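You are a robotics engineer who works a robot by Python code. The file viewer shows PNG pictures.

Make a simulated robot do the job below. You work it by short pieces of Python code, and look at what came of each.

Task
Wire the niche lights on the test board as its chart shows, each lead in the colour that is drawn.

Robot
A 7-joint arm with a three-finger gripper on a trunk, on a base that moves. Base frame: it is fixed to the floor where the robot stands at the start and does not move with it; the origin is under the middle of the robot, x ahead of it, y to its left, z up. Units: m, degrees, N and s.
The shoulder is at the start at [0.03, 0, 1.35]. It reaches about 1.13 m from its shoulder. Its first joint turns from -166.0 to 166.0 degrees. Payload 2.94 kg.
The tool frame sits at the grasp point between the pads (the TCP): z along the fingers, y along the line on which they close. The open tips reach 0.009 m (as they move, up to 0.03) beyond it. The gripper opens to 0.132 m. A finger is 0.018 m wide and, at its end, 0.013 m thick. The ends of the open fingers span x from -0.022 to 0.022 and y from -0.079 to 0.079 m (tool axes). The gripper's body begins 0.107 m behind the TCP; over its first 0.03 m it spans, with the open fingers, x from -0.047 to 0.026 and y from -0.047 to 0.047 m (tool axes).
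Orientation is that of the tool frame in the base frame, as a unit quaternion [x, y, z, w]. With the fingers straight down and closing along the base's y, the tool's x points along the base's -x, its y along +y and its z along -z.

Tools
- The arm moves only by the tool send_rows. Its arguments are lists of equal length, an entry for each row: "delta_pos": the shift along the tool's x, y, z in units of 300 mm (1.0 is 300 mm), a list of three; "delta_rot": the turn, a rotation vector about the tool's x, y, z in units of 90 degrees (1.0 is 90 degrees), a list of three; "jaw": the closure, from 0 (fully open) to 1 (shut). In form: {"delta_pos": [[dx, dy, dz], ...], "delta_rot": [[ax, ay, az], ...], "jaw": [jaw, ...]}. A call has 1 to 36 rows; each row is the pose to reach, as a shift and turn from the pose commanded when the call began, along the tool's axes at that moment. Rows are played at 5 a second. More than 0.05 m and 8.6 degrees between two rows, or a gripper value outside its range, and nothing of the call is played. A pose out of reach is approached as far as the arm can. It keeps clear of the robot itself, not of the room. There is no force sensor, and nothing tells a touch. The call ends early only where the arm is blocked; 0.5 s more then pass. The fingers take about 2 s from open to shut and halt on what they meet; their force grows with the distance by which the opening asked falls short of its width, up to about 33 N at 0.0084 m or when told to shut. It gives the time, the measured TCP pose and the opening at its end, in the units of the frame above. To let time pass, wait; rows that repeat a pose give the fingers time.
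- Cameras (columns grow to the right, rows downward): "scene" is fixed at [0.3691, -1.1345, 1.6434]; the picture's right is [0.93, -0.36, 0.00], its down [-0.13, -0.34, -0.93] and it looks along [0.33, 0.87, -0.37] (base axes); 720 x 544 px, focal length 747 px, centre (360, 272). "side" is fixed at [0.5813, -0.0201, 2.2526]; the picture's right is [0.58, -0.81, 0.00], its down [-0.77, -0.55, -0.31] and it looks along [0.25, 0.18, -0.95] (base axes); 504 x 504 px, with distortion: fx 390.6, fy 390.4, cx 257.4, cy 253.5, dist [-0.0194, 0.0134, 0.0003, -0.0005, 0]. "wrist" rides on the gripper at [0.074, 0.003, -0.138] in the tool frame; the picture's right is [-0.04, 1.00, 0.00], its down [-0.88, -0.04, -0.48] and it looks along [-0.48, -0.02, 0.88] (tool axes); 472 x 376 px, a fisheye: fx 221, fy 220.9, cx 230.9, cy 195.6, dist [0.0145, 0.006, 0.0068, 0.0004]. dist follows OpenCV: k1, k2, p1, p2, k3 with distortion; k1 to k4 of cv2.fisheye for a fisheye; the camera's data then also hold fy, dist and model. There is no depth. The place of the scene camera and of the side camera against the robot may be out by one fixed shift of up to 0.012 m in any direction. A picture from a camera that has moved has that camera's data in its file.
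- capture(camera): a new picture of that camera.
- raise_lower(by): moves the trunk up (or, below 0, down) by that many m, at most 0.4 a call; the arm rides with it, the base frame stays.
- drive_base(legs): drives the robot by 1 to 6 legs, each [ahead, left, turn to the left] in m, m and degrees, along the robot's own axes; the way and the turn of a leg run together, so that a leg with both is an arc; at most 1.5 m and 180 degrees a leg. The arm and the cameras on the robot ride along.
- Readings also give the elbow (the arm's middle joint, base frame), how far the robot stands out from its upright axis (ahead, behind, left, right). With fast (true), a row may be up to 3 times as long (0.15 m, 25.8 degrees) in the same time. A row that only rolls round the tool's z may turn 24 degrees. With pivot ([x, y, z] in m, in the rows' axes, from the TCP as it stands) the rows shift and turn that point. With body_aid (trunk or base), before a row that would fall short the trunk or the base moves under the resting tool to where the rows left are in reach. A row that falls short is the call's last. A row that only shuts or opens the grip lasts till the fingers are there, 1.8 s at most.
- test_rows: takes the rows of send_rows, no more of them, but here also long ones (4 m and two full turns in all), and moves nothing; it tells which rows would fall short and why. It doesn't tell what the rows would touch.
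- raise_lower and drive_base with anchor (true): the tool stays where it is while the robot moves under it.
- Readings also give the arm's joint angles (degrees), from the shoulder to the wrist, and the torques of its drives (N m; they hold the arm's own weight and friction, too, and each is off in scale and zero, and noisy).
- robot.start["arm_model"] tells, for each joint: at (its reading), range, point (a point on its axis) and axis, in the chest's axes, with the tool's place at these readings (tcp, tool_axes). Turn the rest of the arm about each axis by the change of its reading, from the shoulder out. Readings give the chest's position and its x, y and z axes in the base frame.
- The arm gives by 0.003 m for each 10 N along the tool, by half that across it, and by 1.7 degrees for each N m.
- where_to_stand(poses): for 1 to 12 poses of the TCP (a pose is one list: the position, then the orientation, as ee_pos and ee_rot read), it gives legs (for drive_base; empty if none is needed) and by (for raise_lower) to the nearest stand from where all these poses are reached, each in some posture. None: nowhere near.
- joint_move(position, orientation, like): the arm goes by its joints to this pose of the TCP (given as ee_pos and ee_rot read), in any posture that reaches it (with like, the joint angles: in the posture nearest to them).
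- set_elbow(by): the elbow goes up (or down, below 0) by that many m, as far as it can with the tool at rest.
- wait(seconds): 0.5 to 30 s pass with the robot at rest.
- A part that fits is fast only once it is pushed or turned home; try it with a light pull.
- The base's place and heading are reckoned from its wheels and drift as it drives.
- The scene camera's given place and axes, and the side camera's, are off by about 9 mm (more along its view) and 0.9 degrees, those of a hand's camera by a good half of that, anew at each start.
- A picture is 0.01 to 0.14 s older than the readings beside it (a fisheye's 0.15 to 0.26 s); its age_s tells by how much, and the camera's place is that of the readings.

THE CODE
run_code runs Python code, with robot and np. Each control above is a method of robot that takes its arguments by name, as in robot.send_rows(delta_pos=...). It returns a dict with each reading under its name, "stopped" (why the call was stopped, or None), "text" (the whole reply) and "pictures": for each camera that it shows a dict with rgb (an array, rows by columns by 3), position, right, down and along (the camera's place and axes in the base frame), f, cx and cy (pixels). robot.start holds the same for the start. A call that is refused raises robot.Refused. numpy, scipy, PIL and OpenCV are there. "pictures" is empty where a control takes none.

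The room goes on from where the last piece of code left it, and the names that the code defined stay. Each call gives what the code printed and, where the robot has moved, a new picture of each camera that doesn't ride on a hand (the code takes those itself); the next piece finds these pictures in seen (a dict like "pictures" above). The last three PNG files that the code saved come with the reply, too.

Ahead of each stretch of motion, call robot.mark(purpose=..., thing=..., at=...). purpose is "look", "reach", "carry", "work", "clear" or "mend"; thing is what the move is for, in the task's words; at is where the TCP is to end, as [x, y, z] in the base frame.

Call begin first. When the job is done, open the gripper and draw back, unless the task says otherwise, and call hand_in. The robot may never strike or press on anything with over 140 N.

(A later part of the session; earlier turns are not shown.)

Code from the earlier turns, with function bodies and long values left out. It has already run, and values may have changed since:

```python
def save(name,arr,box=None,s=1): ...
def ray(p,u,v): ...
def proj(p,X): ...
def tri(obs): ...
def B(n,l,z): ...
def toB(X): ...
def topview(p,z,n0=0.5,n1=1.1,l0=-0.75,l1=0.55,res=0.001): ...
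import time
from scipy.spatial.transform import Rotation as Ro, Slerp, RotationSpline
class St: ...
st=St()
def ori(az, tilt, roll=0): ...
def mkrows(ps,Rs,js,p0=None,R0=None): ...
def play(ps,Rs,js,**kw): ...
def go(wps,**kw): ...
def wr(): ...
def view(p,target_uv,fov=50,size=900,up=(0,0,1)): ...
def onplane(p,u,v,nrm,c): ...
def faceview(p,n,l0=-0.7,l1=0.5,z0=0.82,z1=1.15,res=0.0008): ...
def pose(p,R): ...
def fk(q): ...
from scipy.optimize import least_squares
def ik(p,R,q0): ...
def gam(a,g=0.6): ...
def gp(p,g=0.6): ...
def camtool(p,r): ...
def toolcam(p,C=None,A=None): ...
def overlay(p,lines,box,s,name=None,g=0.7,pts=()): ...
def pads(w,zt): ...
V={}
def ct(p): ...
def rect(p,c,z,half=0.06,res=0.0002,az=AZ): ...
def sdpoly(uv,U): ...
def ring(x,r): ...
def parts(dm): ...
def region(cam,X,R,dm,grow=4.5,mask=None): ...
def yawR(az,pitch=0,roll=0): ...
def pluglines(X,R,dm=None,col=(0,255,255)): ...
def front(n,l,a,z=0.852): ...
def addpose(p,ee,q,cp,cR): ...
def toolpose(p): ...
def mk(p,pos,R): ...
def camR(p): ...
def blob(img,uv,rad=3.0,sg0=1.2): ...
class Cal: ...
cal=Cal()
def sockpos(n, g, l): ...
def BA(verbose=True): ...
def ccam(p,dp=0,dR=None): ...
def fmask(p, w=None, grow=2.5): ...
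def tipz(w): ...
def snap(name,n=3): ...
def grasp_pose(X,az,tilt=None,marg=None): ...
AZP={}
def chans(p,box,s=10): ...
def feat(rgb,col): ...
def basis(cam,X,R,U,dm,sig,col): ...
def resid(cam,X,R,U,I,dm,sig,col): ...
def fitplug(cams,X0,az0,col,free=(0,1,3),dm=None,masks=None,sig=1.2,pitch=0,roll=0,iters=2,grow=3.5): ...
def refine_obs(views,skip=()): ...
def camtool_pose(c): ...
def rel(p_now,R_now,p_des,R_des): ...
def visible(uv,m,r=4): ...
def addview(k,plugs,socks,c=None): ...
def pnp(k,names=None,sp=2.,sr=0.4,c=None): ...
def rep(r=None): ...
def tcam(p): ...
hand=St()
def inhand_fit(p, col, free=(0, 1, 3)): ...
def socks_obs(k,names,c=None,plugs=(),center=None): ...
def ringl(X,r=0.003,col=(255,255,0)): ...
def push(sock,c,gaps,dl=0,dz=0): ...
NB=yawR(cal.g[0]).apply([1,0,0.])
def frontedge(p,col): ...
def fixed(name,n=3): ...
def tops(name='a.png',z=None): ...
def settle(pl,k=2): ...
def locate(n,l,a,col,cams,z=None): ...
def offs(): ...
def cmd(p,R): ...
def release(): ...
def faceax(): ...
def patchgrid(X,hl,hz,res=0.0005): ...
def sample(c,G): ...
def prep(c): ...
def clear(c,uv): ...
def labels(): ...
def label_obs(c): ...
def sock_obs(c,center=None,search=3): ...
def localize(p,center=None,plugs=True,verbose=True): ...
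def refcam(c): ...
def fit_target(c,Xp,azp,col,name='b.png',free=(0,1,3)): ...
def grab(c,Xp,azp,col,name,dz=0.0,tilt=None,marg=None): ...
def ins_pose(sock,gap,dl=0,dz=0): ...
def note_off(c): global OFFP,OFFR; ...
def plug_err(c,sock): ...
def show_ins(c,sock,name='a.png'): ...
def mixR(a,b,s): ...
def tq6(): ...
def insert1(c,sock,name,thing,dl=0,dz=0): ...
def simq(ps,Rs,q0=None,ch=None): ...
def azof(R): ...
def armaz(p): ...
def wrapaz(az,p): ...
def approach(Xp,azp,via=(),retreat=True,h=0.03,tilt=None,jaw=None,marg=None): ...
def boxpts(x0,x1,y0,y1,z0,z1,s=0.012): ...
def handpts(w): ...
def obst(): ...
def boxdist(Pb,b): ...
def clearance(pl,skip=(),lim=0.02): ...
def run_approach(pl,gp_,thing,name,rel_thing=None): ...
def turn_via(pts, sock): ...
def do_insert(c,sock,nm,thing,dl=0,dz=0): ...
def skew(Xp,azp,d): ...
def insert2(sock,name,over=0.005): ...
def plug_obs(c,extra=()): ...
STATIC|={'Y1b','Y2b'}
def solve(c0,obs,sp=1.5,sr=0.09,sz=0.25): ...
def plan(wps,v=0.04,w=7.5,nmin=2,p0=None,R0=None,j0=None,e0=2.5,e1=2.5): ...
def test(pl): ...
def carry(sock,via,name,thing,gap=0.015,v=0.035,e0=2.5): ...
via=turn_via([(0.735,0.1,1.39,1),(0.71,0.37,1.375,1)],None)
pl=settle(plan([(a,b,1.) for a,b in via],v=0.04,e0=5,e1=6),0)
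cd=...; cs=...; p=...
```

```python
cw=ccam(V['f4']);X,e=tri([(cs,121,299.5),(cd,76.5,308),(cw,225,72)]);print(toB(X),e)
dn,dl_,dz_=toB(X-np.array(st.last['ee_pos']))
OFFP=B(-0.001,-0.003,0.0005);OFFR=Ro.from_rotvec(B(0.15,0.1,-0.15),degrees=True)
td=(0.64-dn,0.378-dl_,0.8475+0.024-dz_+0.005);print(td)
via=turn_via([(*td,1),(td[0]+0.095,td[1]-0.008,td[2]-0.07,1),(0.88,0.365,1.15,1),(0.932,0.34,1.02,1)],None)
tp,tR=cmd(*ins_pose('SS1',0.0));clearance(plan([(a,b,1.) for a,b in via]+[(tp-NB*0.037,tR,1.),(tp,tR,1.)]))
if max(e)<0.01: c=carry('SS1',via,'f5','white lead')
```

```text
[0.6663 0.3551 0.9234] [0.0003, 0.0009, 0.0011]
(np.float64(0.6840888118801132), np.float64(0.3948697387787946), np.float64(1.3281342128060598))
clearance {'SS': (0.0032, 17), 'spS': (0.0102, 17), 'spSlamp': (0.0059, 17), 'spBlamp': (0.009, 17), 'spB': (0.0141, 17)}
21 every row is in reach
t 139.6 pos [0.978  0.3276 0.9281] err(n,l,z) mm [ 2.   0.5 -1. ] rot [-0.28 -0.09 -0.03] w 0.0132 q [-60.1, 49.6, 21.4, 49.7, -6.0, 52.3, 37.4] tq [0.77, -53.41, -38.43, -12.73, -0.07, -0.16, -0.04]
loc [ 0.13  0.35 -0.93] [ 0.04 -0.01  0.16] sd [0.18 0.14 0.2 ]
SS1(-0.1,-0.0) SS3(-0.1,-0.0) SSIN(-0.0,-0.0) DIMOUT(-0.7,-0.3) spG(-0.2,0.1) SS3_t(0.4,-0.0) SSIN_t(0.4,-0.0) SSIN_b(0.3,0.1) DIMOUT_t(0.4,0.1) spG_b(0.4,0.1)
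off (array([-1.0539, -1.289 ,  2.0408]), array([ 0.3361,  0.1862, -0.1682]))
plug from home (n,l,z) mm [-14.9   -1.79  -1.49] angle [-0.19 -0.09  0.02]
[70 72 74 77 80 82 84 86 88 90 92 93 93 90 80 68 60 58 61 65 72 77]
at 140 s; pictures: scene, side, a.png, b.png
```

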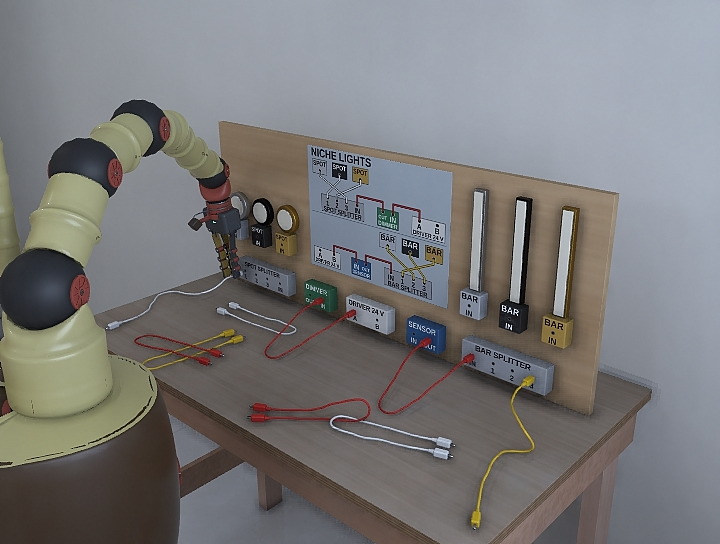

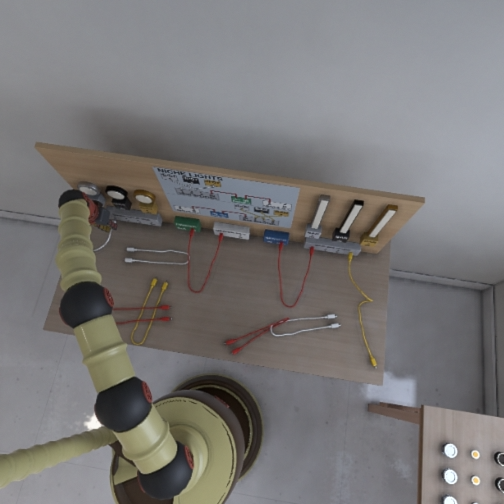

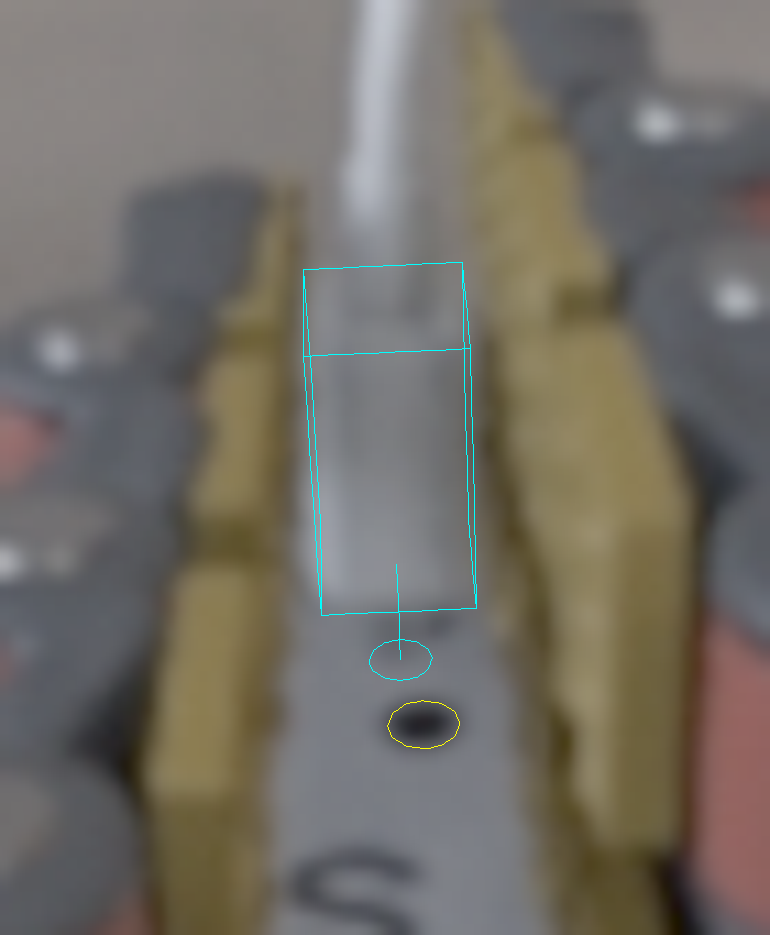

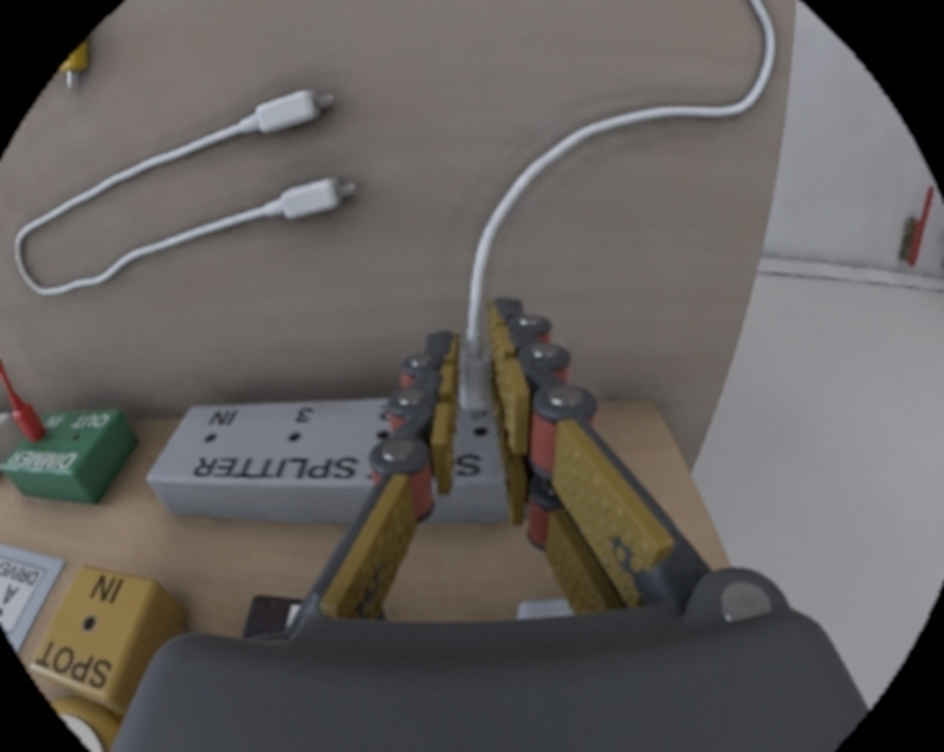

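```python
c=do_insert(c,'SS1','f6','white lead into SPOT SPLITTER 1',dl=0.0005);cs,cd=tops('b.png')
```

```text
socket seen off by l,z -0.1 -0.05
plug from home (n,l,z) mm [-14.9   -1.69  -1.49] angle [-0.19 -0.09  0.02]
t 141.0 pos [0.983  0.3307 0.9298] err(n,l,z) mm [-2.9  1.5 -0.8] rot [-0.3   0.49  0.  ] w 0.0132 q [-59.7, 51.7, 20.0, 47.4, -5.2, 54.2, 36.5] tq [1.15, -54.87, -40.56, -14.17, -0.42, -1.62, -0.02]
dtq [ 0.4 -1.5 -2.1 -1.4 -0.4 -1.5  0. ]
loc [ 1.58 -0.66 -0.64] [ 0.07 -0.03  0.27] sd [0.17 0.13 0.2 ]
plug from home (n,l,z) mm [-7.21  0.18  0.46] angle [0.05 0.56 0.1 ]
[66 66 69 72 73 76 77 79 82 83 85 86 88 84 74 59 47 40 38 41 48 55]
t 142.3 pos [0.9893 0.3295 0.9296] err(n,l,z) mm [-6.6  0.3 -1. ] rot [-0.25  0.72  0.  ] w 0.0132 q [-59.3, 53.1, 20.4, 44.1, -4.7, 56.0, 35.6] tq [5.35, -57.0, -46.35, -16.33, -1.95, -4.31, -0.02]
dtq push [ 4.6 -3.6 -7.9 -3.6 -1.9 -4.1  0. ]
t 142.9 pos [0.9909 0.3284 0.9296] err(n,l,z) mm [ 3.9 -0.8 -1. ] rot [ 0.09 -0.31  0.03] w 0.0132 q [-59.6, 50.8, 22.0, 46.1, -5.4, 53.5, 36.5] tq [-0.54, -51.67, -35.74, -10.29, 0.37, 1.88, 0.05]
dtq pull [-1.3  1.7  2.7  2.4  0.4  2.   0.1]
loc [1.3  0.75 0.38] [-0.01  0.07  0.21] sd [0.17 0.12 0.19]
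plug from home (n,l,z) mm [-0.24  0.52  0.85] angle [ 0.43 -0.14  0.09]
[63 63 65 66 68 70 73 75 78 81 84 86 86 82 69 56 49 48 51 53 54 55]
SEATED SS1
at 143 s; pictures: scene, side, a.png, b.png
```

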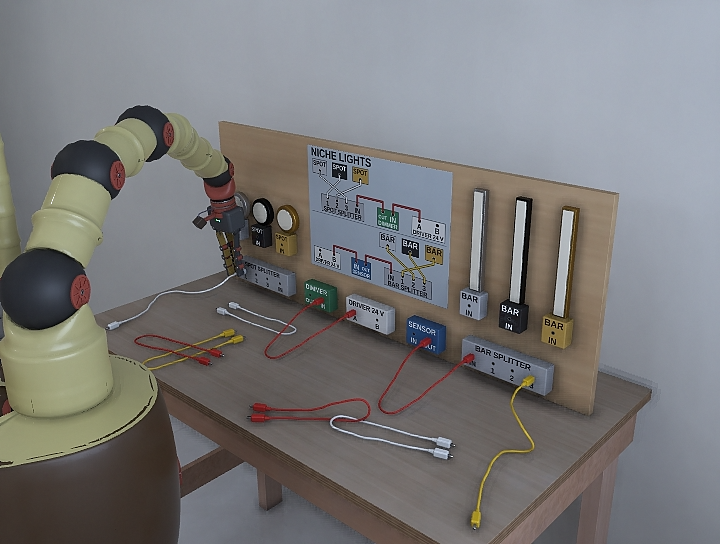

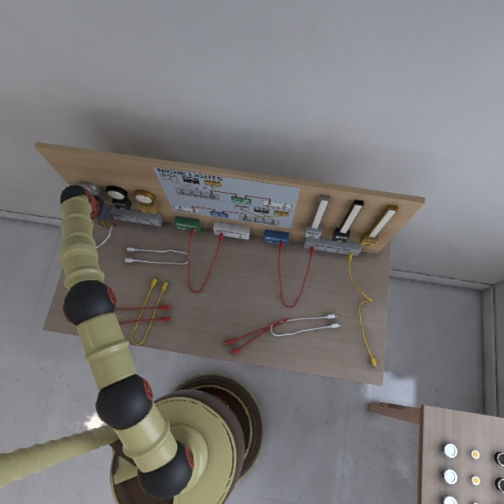

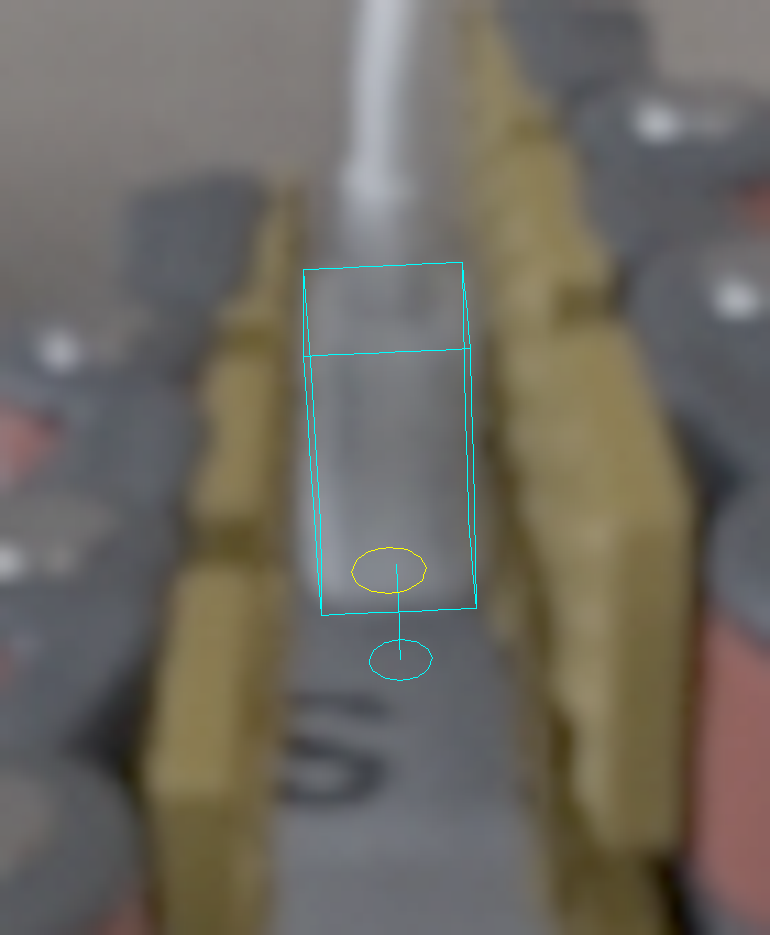

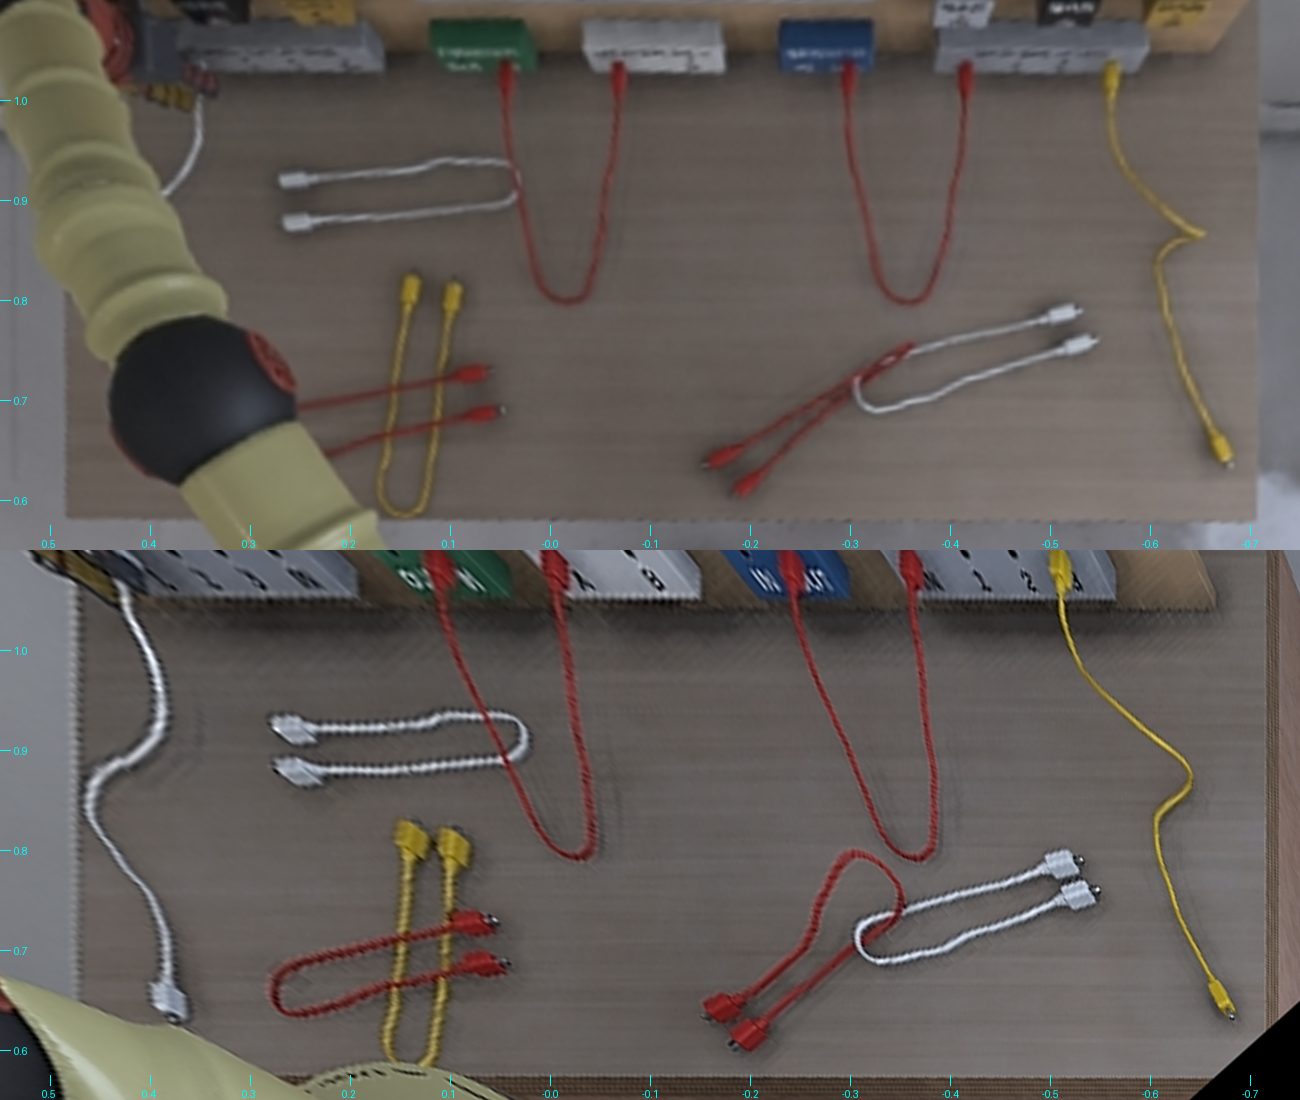

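```python
OFFP=B(-0.001,-0.003,0.002);OFFR=Ro.from_rotvec(B(0.15,0.0,-0.15),degrees=True)
azp=AZP['W1b'];Xp=cal.P['W1b']+yawR(azp).apply([0.012,0,0])
pl,gp_,ok=approach(Xp,azp-1,via=[B(0.915,0.285,0.965)]);clearance(pl)
STATIC.discard('W1b')
if ok:
    c=run_approach(pl,gp_,'second white lead','g1','white lead');Xp,azp=fit_target(c,Xp,azp,'W')
```

```text
16 every row is in reach
q end [[-52.5  29.8  37.   68.3  11.5  42.3 -75.6   0. ]
 [-53.1  33.   37.5  66.6  11.7  40.4 -75.6   0. ]]
clearance {'SS': (0.0094, 0), 'spS': (0.0178, 0), 'spSlamp': (0.012, 0), 'spBlamp': (0.0148, 0), 'plug SS1': (0.0045, 0)}
t 147.3 pos [0.8772 0.232  0.9114] err(n,l,z) mm [-1.2  1.5 -1.1] rot [ 0.1   0.16 -0.02] w 0.0275 q [-53.0, 30.1, 35.8, 69.0, 11.4, 42.1, -75.0] tq [0.41, -45.19, -35.48, -10.28, 0.18, 0.09, 0.02]
loc [ 1.28 -0.67  0.19] [ 0.03 -0.89 -0.57] sd [0.09 0.14 0.14]
SS2(0.2,-0.1) SS3(0.1,0.1) SSIN(-0.1,0.2) spB(-0.1,-0.0) SS3_t(0.3,0.0) SS3_b(-0.3,-0.1) SSIN_t(0.1,-0.0) SSIN_b(-0.2,-0.4) Y2b(0.1,0.2) Y2a(-0.0,-0.3)
off (array([-0.4675, -0.9216,  1.5249]), array([0.2775, 0.6782, 0.5783]))
target moved [-0.1 -1.8  0. ] 1.3 fit 7.25 [0. 0.]
at 147 s; pictures: scene, side, a.png, b.png
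```

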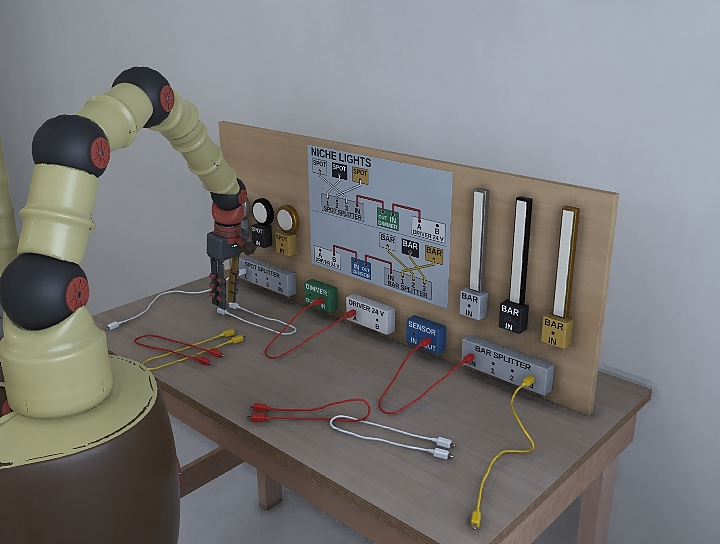

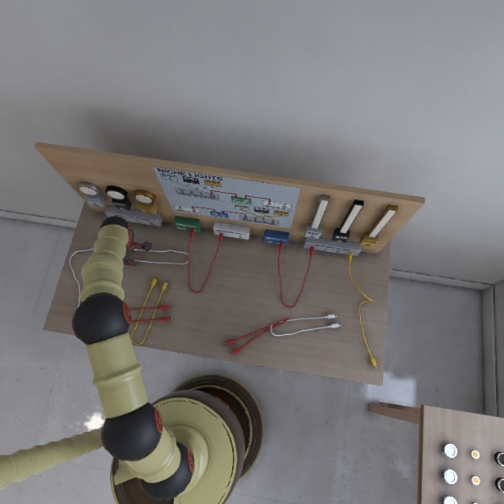

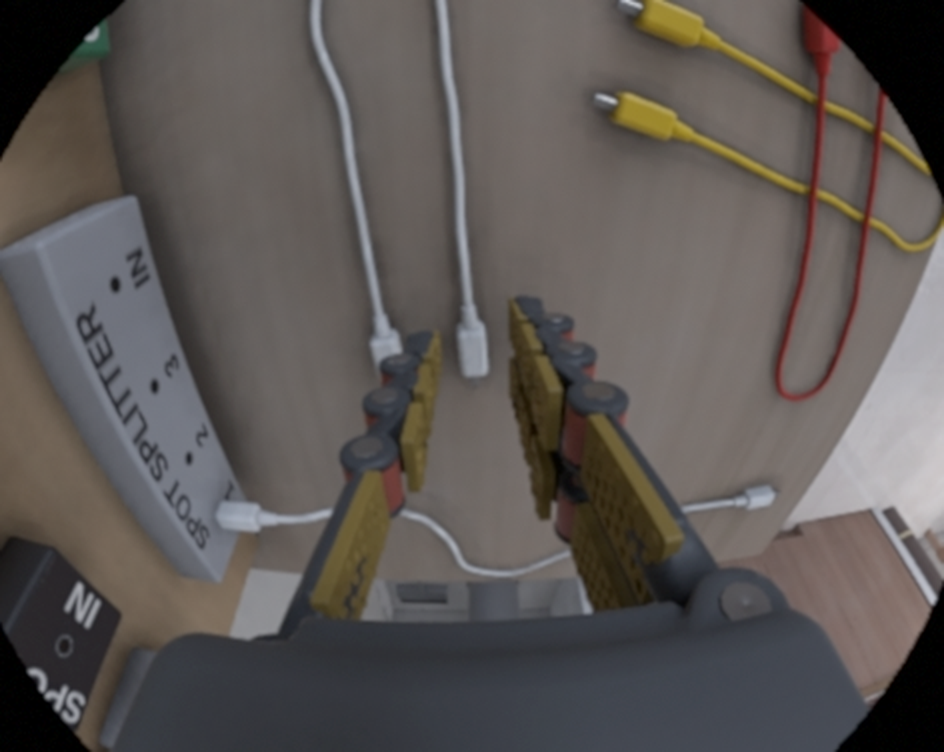

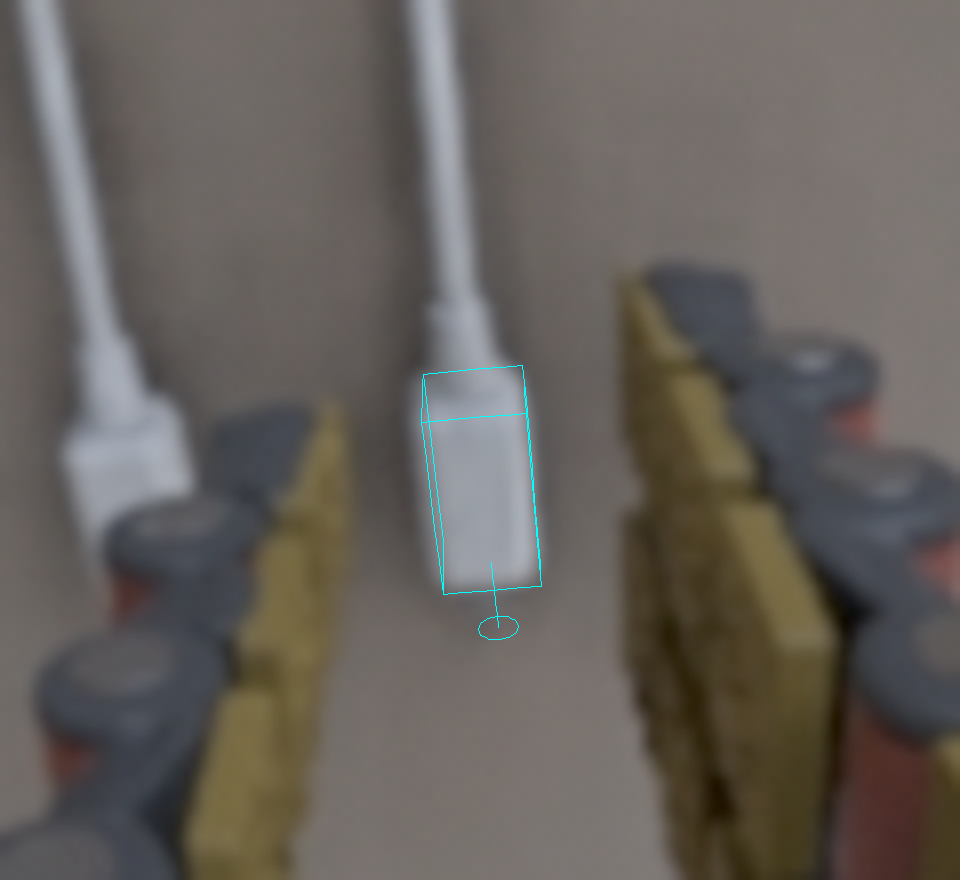

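```python
def solve(c0,obs,sp=1.5,sr=0.12,sz=0.25):
    p0,R0=camtool_pose(c0);pri=np.r_[sp*1.3,sp*1.3,sp*0.7,sr,sr,sz]
    def cam(x):
        R=Ro.from_rotvec(x[3:],degrees=True)*R0;return mk(c0,p0+x[:3]/1000+R.apply(cal.C),R*cal.Rc)
    if not obs: return c0,np.zeros(6),pri,np.zeros((0,2))
    X=np.array([o[1] for o in obs]);U=np.array([o[2] for o in obs]);sg=np.array([o[3] for o in obs])[:,None];w=np.ones_like(sg);x=np.zeros(6)
    for it in range(6):
        def f(x): return np.r_[((proj(cam(x),X)-U)/sg*w).ravel(),x/pri]
        s=least_squares(f,x);x=s.x;e=U-proj(cam(x),X);w=1/np.sqrt(1+((e/sg)**2).sum(1,keepdims=True)/6)
    return cam(x),x,np.sqrt(np.diag(np.linalg.inv(s.jac.T@s.jac))),e
STATIC|={'W1b'};c=localize(V['g1']);STATIC-={'W1b','W1a'};note_off(c);Xp,azp=fit_target(c,Xp,azp,'W')
```

```text
loc [ 2.13 -0.73  1.32] [ 0.07 -0.07 -0.4 ] sd [0.14 0.18 0.18]
SS2(0.0,-0.0) SS3(0.0,0.1) SSIN(0.1,0.3) spB(-1.9,-1.4) SS3_t(0.0,-0.2) SS3_b(-0.2,0.1) SSIN_t(0.0,-0.2) SSIN_b(0.0,-0.1) W1b(-0.2,-0.6) Y2b(0.1,0.0) Y2a(0.1,-0.1)
off (array([-1.3127, -0.8607,  0.3885]), array([-0.114 , -0.0449,  0.407 ]))
target moved [-0.1  1.1  0. ] 0.2 fit 7.27 [0. 0.]
at 147 s; pictures: b.png
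```

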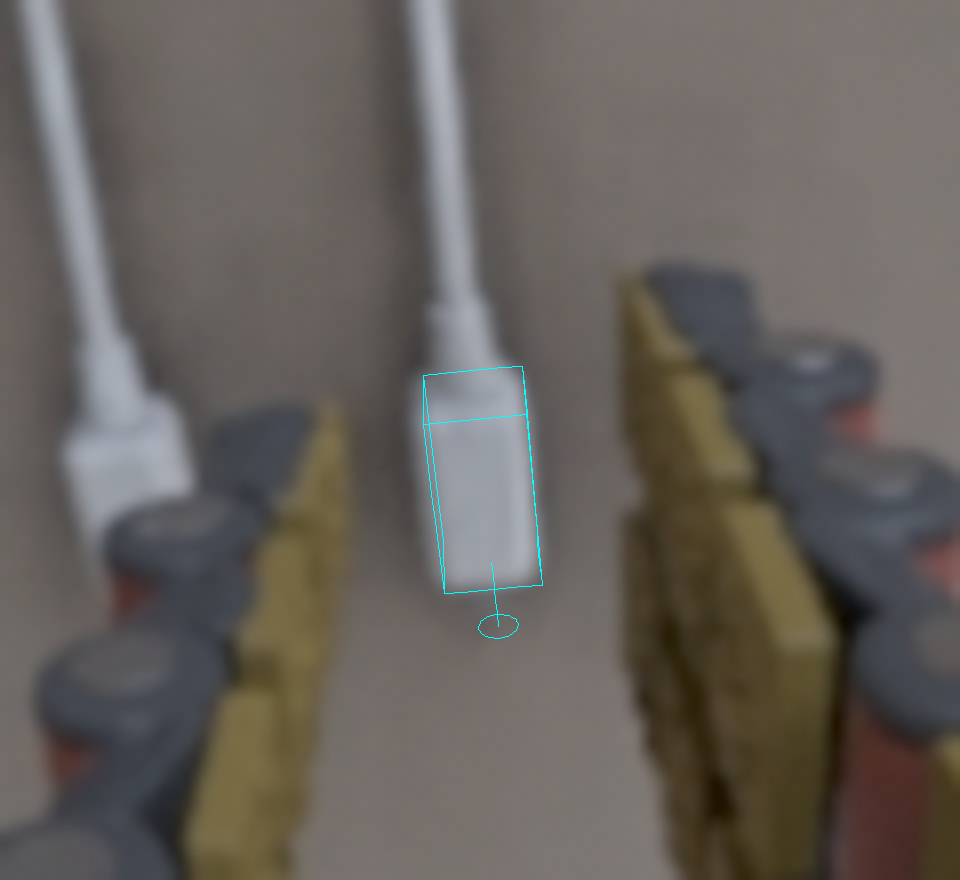

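```python
_so=sock_obs
def sock_obs(c,center=None,search=3): return [o for o in _so(c,center,search) if o[0] not in('spB','barB')]
c=grab(c,*skew(Xp,azp,-2),'W','g2',marg=0.002);note_off(c)
if 0.012<st.last['gripper_width']<0.0137:
    via=turn_via([(0.875,0.25,0.935,0.0),(0.84,0.32,1.10,0.2),(0.76,0.335,1.30,0.7),(0.70,0.33,1.375,1)],None)
    pl=settle(plan([(a,b,1.) for a,b in via],v=0.035,e1=6),0);clearance(pl)
    if test(pl):
        robot.mark(purpose='carry',thing='second white lead',at=ins_pose('SS2',0)[0].tolist());play(*pl);rep();time.sleep(3.2);cs,cd=fixed('scene'),fixed('side');p=snap('g3',3);save('b.png',p['rgb'],None,2)
```

```text
t 149.4 pos [0.8778 0.2384 0.8808] err(n,l,z) mm [-0.5  1.8 -0.4] rot [-0.23  0.02 -0.21] w 0.0129 q [-53.7, 32.7, 37.5, 66.3, 10.9, 40.8, -75.2] tq [0.8, -43.28, -33.32, -8.6, 0.03, 0.28, 0.0]
loc [ 2.22 -0.97 -0.74] [ 0.04 -0.02  0.09] sd [0.13 0.18 0.2 ]
SS2(-0.1,0.0) SS3(0.0,0.1) SSIN(0.1,0.2) SS3_t(-0.0,-0.2) SS3_b(-0.2,-0.2) SSIN_b(0.0,-0.2) Y2a(0.1,-0.1)
at grasp [ 0.44 -0.37 -0.86]
in hand [-24.3292   0.268   29.936 ] yaw [ 179.9792   -7.6887 -179.6716]
[76 78 78 78 80 82 85 87 90 91 93 95 95 90 79 69 64 64 64 65 65 65]
off (array([-1.7577, -0.4917,  1.2487]), array([0.1951, 0.0022, 0.0818]))
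clearance {'table': (0.0087, 0)}
20 every row is in reach
t 153.8 pos [0.6958 0.3319 1.3749] err(n,l,z) mm [-2.5  2.4 -1.3] rot [-0.47 -0.19  0.2 ] w 0.0129 q [-76.2, 6.6, 16.4, 67.7, -6.4, 84.0, 50.3] tq [0.9, -30.89, -31.79, -13.8, -0.14, -0.08, 0.0]
at 157 s; pictures: scene, side, a.png, b.png
```

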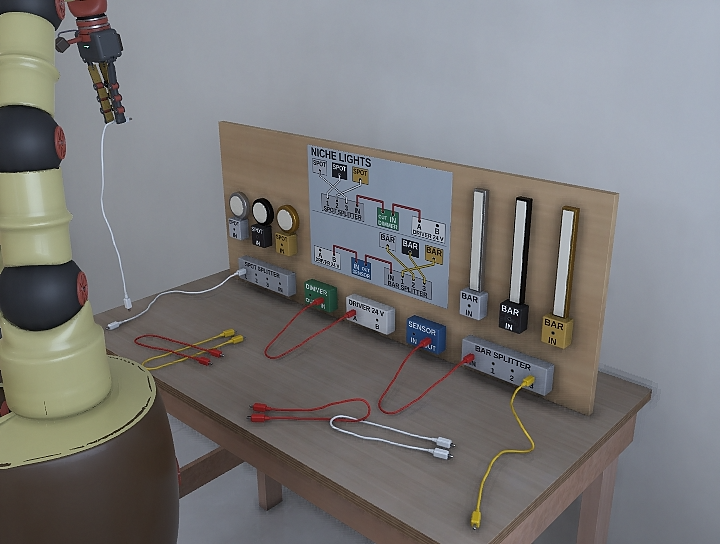

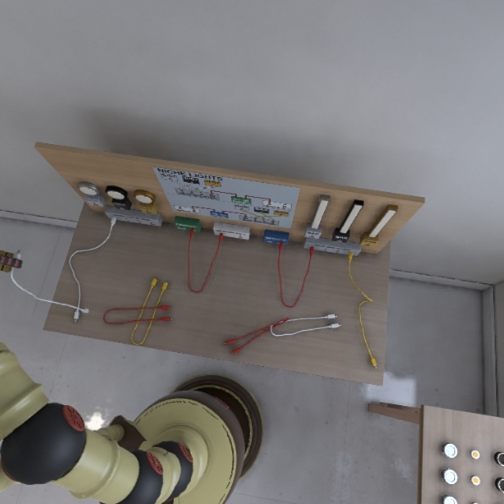

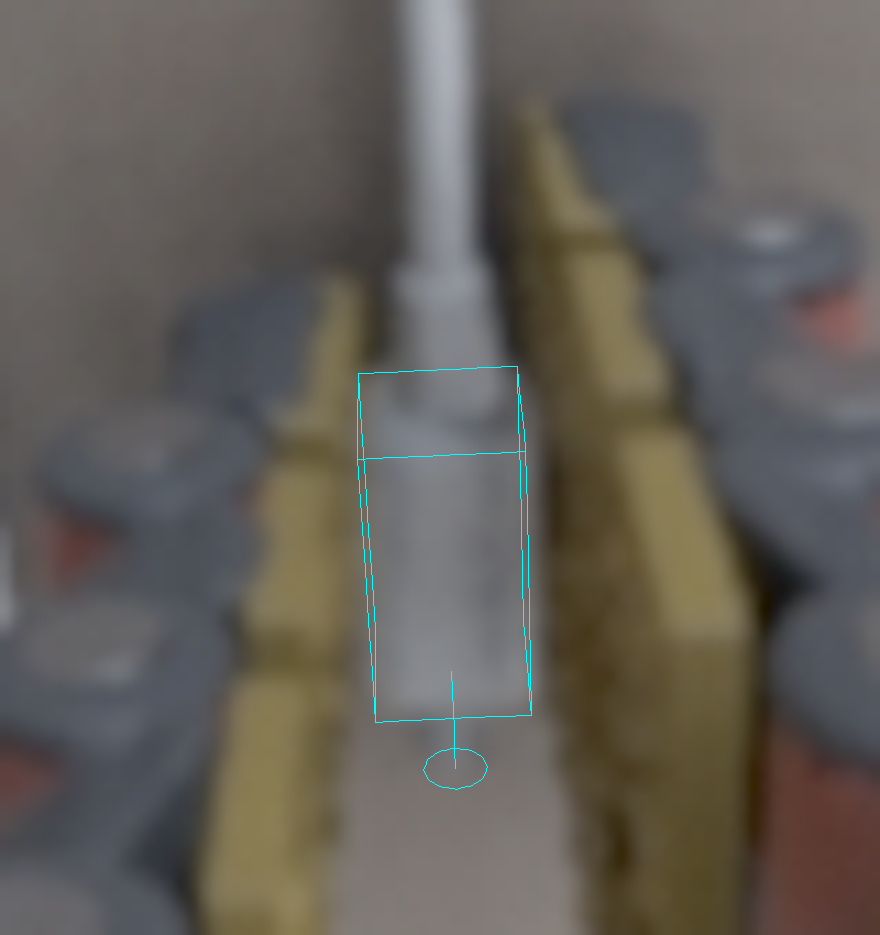

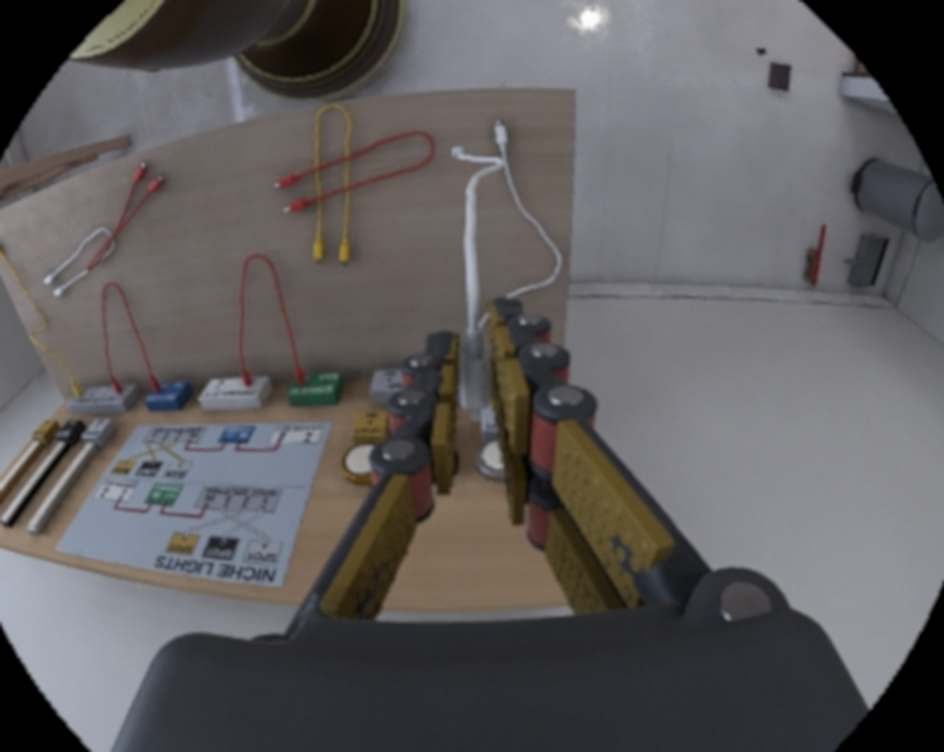

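```python
cw=ccam(V['g3']);X,e=tri([(cs,127.5,302.5),(cd,85.5,310.5),(cw,228.5,75.5)]);print(toB(X),e)
dn,dl_,dz_=toB(X-np.array(st.last['ee_pos']))
OFFP=B(-0.001,-0.002,0.0015);OFFR=Ro.from_rotvec(B(0.25,0.1,-0.15),degrees=True)
td=(0.64-dn,0.318-dl_,0.8475+0.024-dz_+0.005);print(td)
via=turn_via([(*td,1),(td[0]+0.095,td[1]-0.01,td[2]-0.07,1),(0.88,0.305,1.15,1),(0.932,0.288,1.02,1)],None)
tp,tR=cmd(*ins_pose('SS2',0.0));clearance(plan([(a,b,1.) for a,b in via]+[(tp-NB*0.037,tR,1.),(tp,tR,1.)]))
if max(e)<0.01: c=carry('SS2',via,'g4','second white lead')
```

```text
[0.6631 0.3216 0.9261] [0.0004, 0.0015, 0.0012]
(np.float64(0.6726502813957028), np.float64(0.3283237272724481), np.float64(1.3253000598845959))
clearance {'plug SS1': (0.0148, 17), 'SS': (0.0024, 17), 'spB': (0.0092, 17), 'spBlamp': (0.0037, 17), 'spS': (0.0175, 17)}
21 every row is in reach
t 162.6 pos [0.977  0.2836 0.9285] err(n,l,z) mm [-0.   0.5 -1. ] rot [-0.05 -0.11  0.33] w 0.0129 q [-57.1, 44.6, 25.7, 53.0, -5.1, 49.7, 33.9] tq [0.41, -51.31, -38.31, -12.38, -0.07, -0.12, -0.05]
loc [ 0.77  0.2  -0.88] [0.05 0.01 0.13] sd [0.23 0.18 0.25]
SS2(0.0,-0.0) SSIN(-0.0,0.0) DIMOUT(-0.8,-0.1) SSIN_t(-0.1,-0.0) SSIN_b(0.0,0.0) DIMOUT_t(0.6,0.0) spG_b(0.1,-0.0)
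off (array([-0.723 , -0.4594,  1.6113]), array([ 0.0693,  0.1985, -0.4171]))
plug from home (n,l,z) mm [-15.23  -1.33  -0.06] angle [ 0.18 -0.1   0.27]
[66 67 69 72 75 78 80 84 87 90 92 93 92 85 73 63 61 63 66 70 74 77]
at 163 s; pictures: scene, side, a.png, b.png
```

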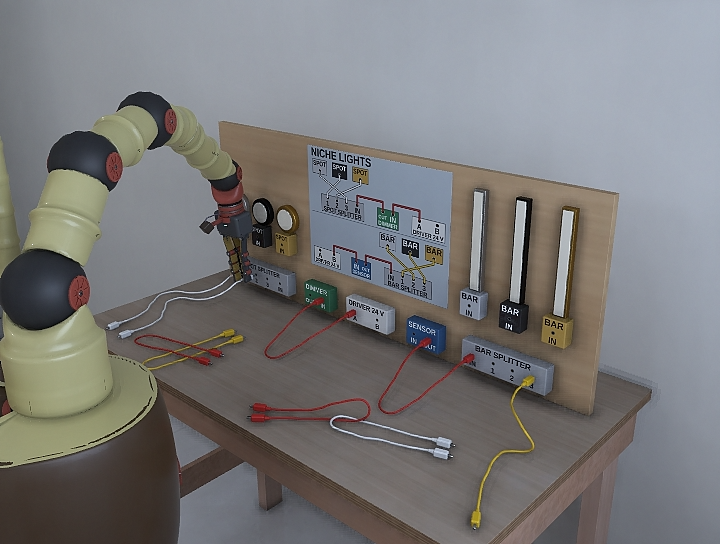

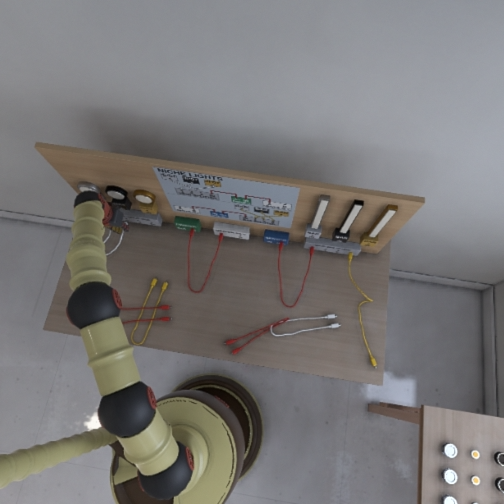

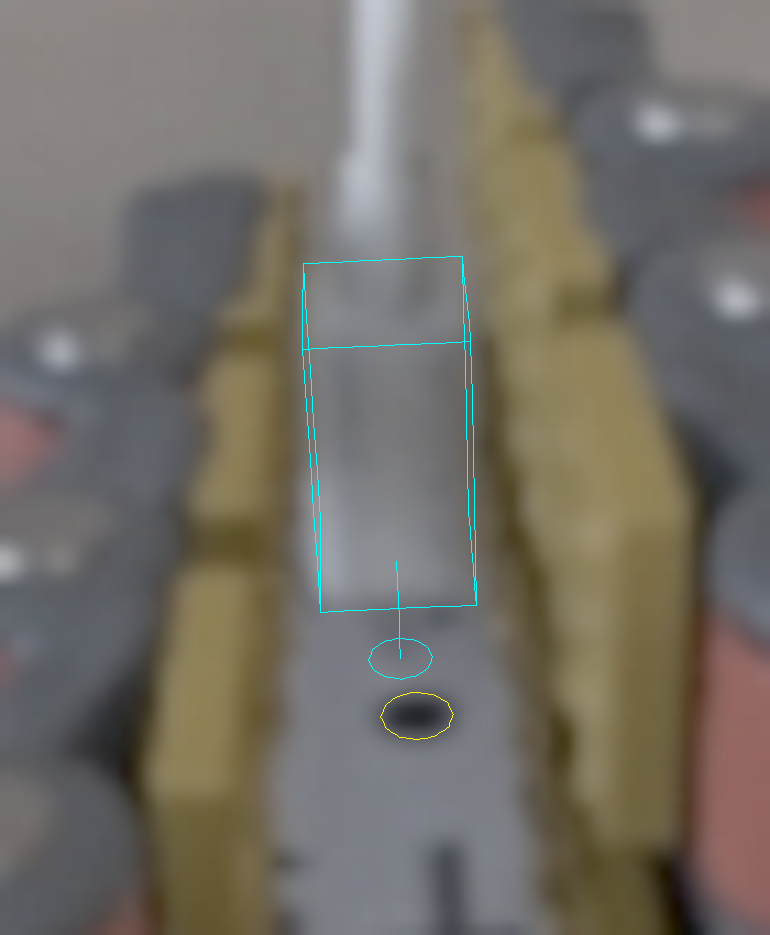

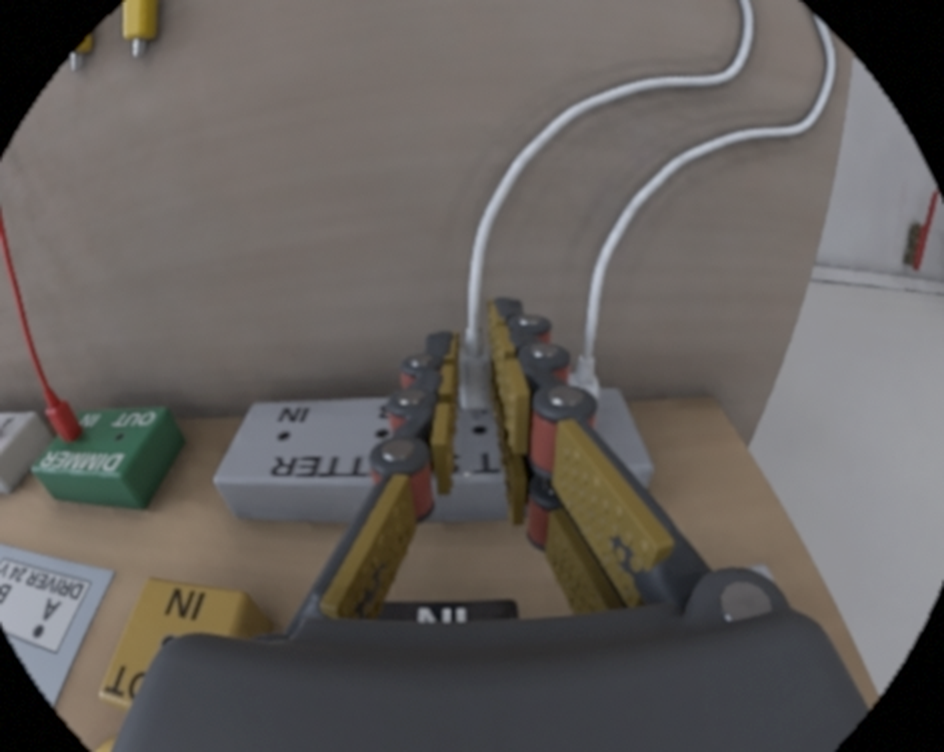

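```python
hand.R=ori(0,8.5).inv()
c=do_insert(c,'SS2','g5','second white lead into SPOT SPLITTER 2',dl=0.0005,dz=0.0003);cs,cd=tops('b.png')
```

```text
socket seen off by l,z 0.03 -0.0
plug from home (n,l,z) mm [-15.23  -1.36  -0.06] angle [0.18 0.71 0.27]
t 163.9 pos [0.9835 0.2861 0.9277] err(n,l,z) mm [-3.5  0.9 -1.8] rot [-0.27  0.24 -0.02] w 0.0133 q [-57.0, 46.2, 24.7, 51.3, -5.5, 50.6, 34.6] tq [0.89, -53.81, -40.5, -13.9, -0.32, -1.66, -0.04]
dtq [ 0.5 -2.5 -2.2 -1.5 -0.2 -1.5  0. ]
loc [ 1.46 -0.32 -0.55] [ 0.17 -0.01  0.12] sd [0.43 0.19 0.35]
plug from home (n,l,z) mm [-7.    0.3  -0.38] angle [ 0.    0.33 -0.33]
[65 67 68 70 71 74 77 79 81 83 84 85 85 80 67 55 48 44 40 38 44 53]
t 164.8 pos [0.9906 0.286  0.9284] err(n,l,z) mm [-6.4  0.9 -1.1] rot [-0.24  0.82 -0.02] w 0.0133 q [-56.7, 48.3, 23.4, 49.3, -5.1, 52.5, 33.8] tq [2.33, -55.45, -44.28, -17.21, -1.29, -4.48, -0.02]
dtq push [ 1.9 -4.1 -6.  -4.8 -1.2 -4.4  0. ]
t 165.5 pos [0.9901 0.2859 0.9279] err(n,l,z) mm [ 2.4  0.8 -1.6] rot [-0.01 -0.19 -0.09] w 0.0133 q [-56.9, 46.5, 24.5, 51.0, -5.7, 50.4, 34.6] tq [-1.8, -52.22, -37.04, -11.22, 0.71, 1.18, 0.02]
dtq pull [-2.2 -0.9  1.3  1.2  0.8  1.3  0.1]
loc [ 1.98 -0.1  -0.1 ] [-0.16  0.17  0.22] sd [0.24 0.13 0.22]
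plug from home (n,l,z) mm [-0.15  0.37 -0.01] angle [-0.04  0.24 -0.24]
[63 64 65 66 67 69 71 75 77 79 82 83 83 76 63 52 47 48 50 53 54 55]
SEATED SS2
at 166 s; pictures: scene, side, a.png, b.png
```

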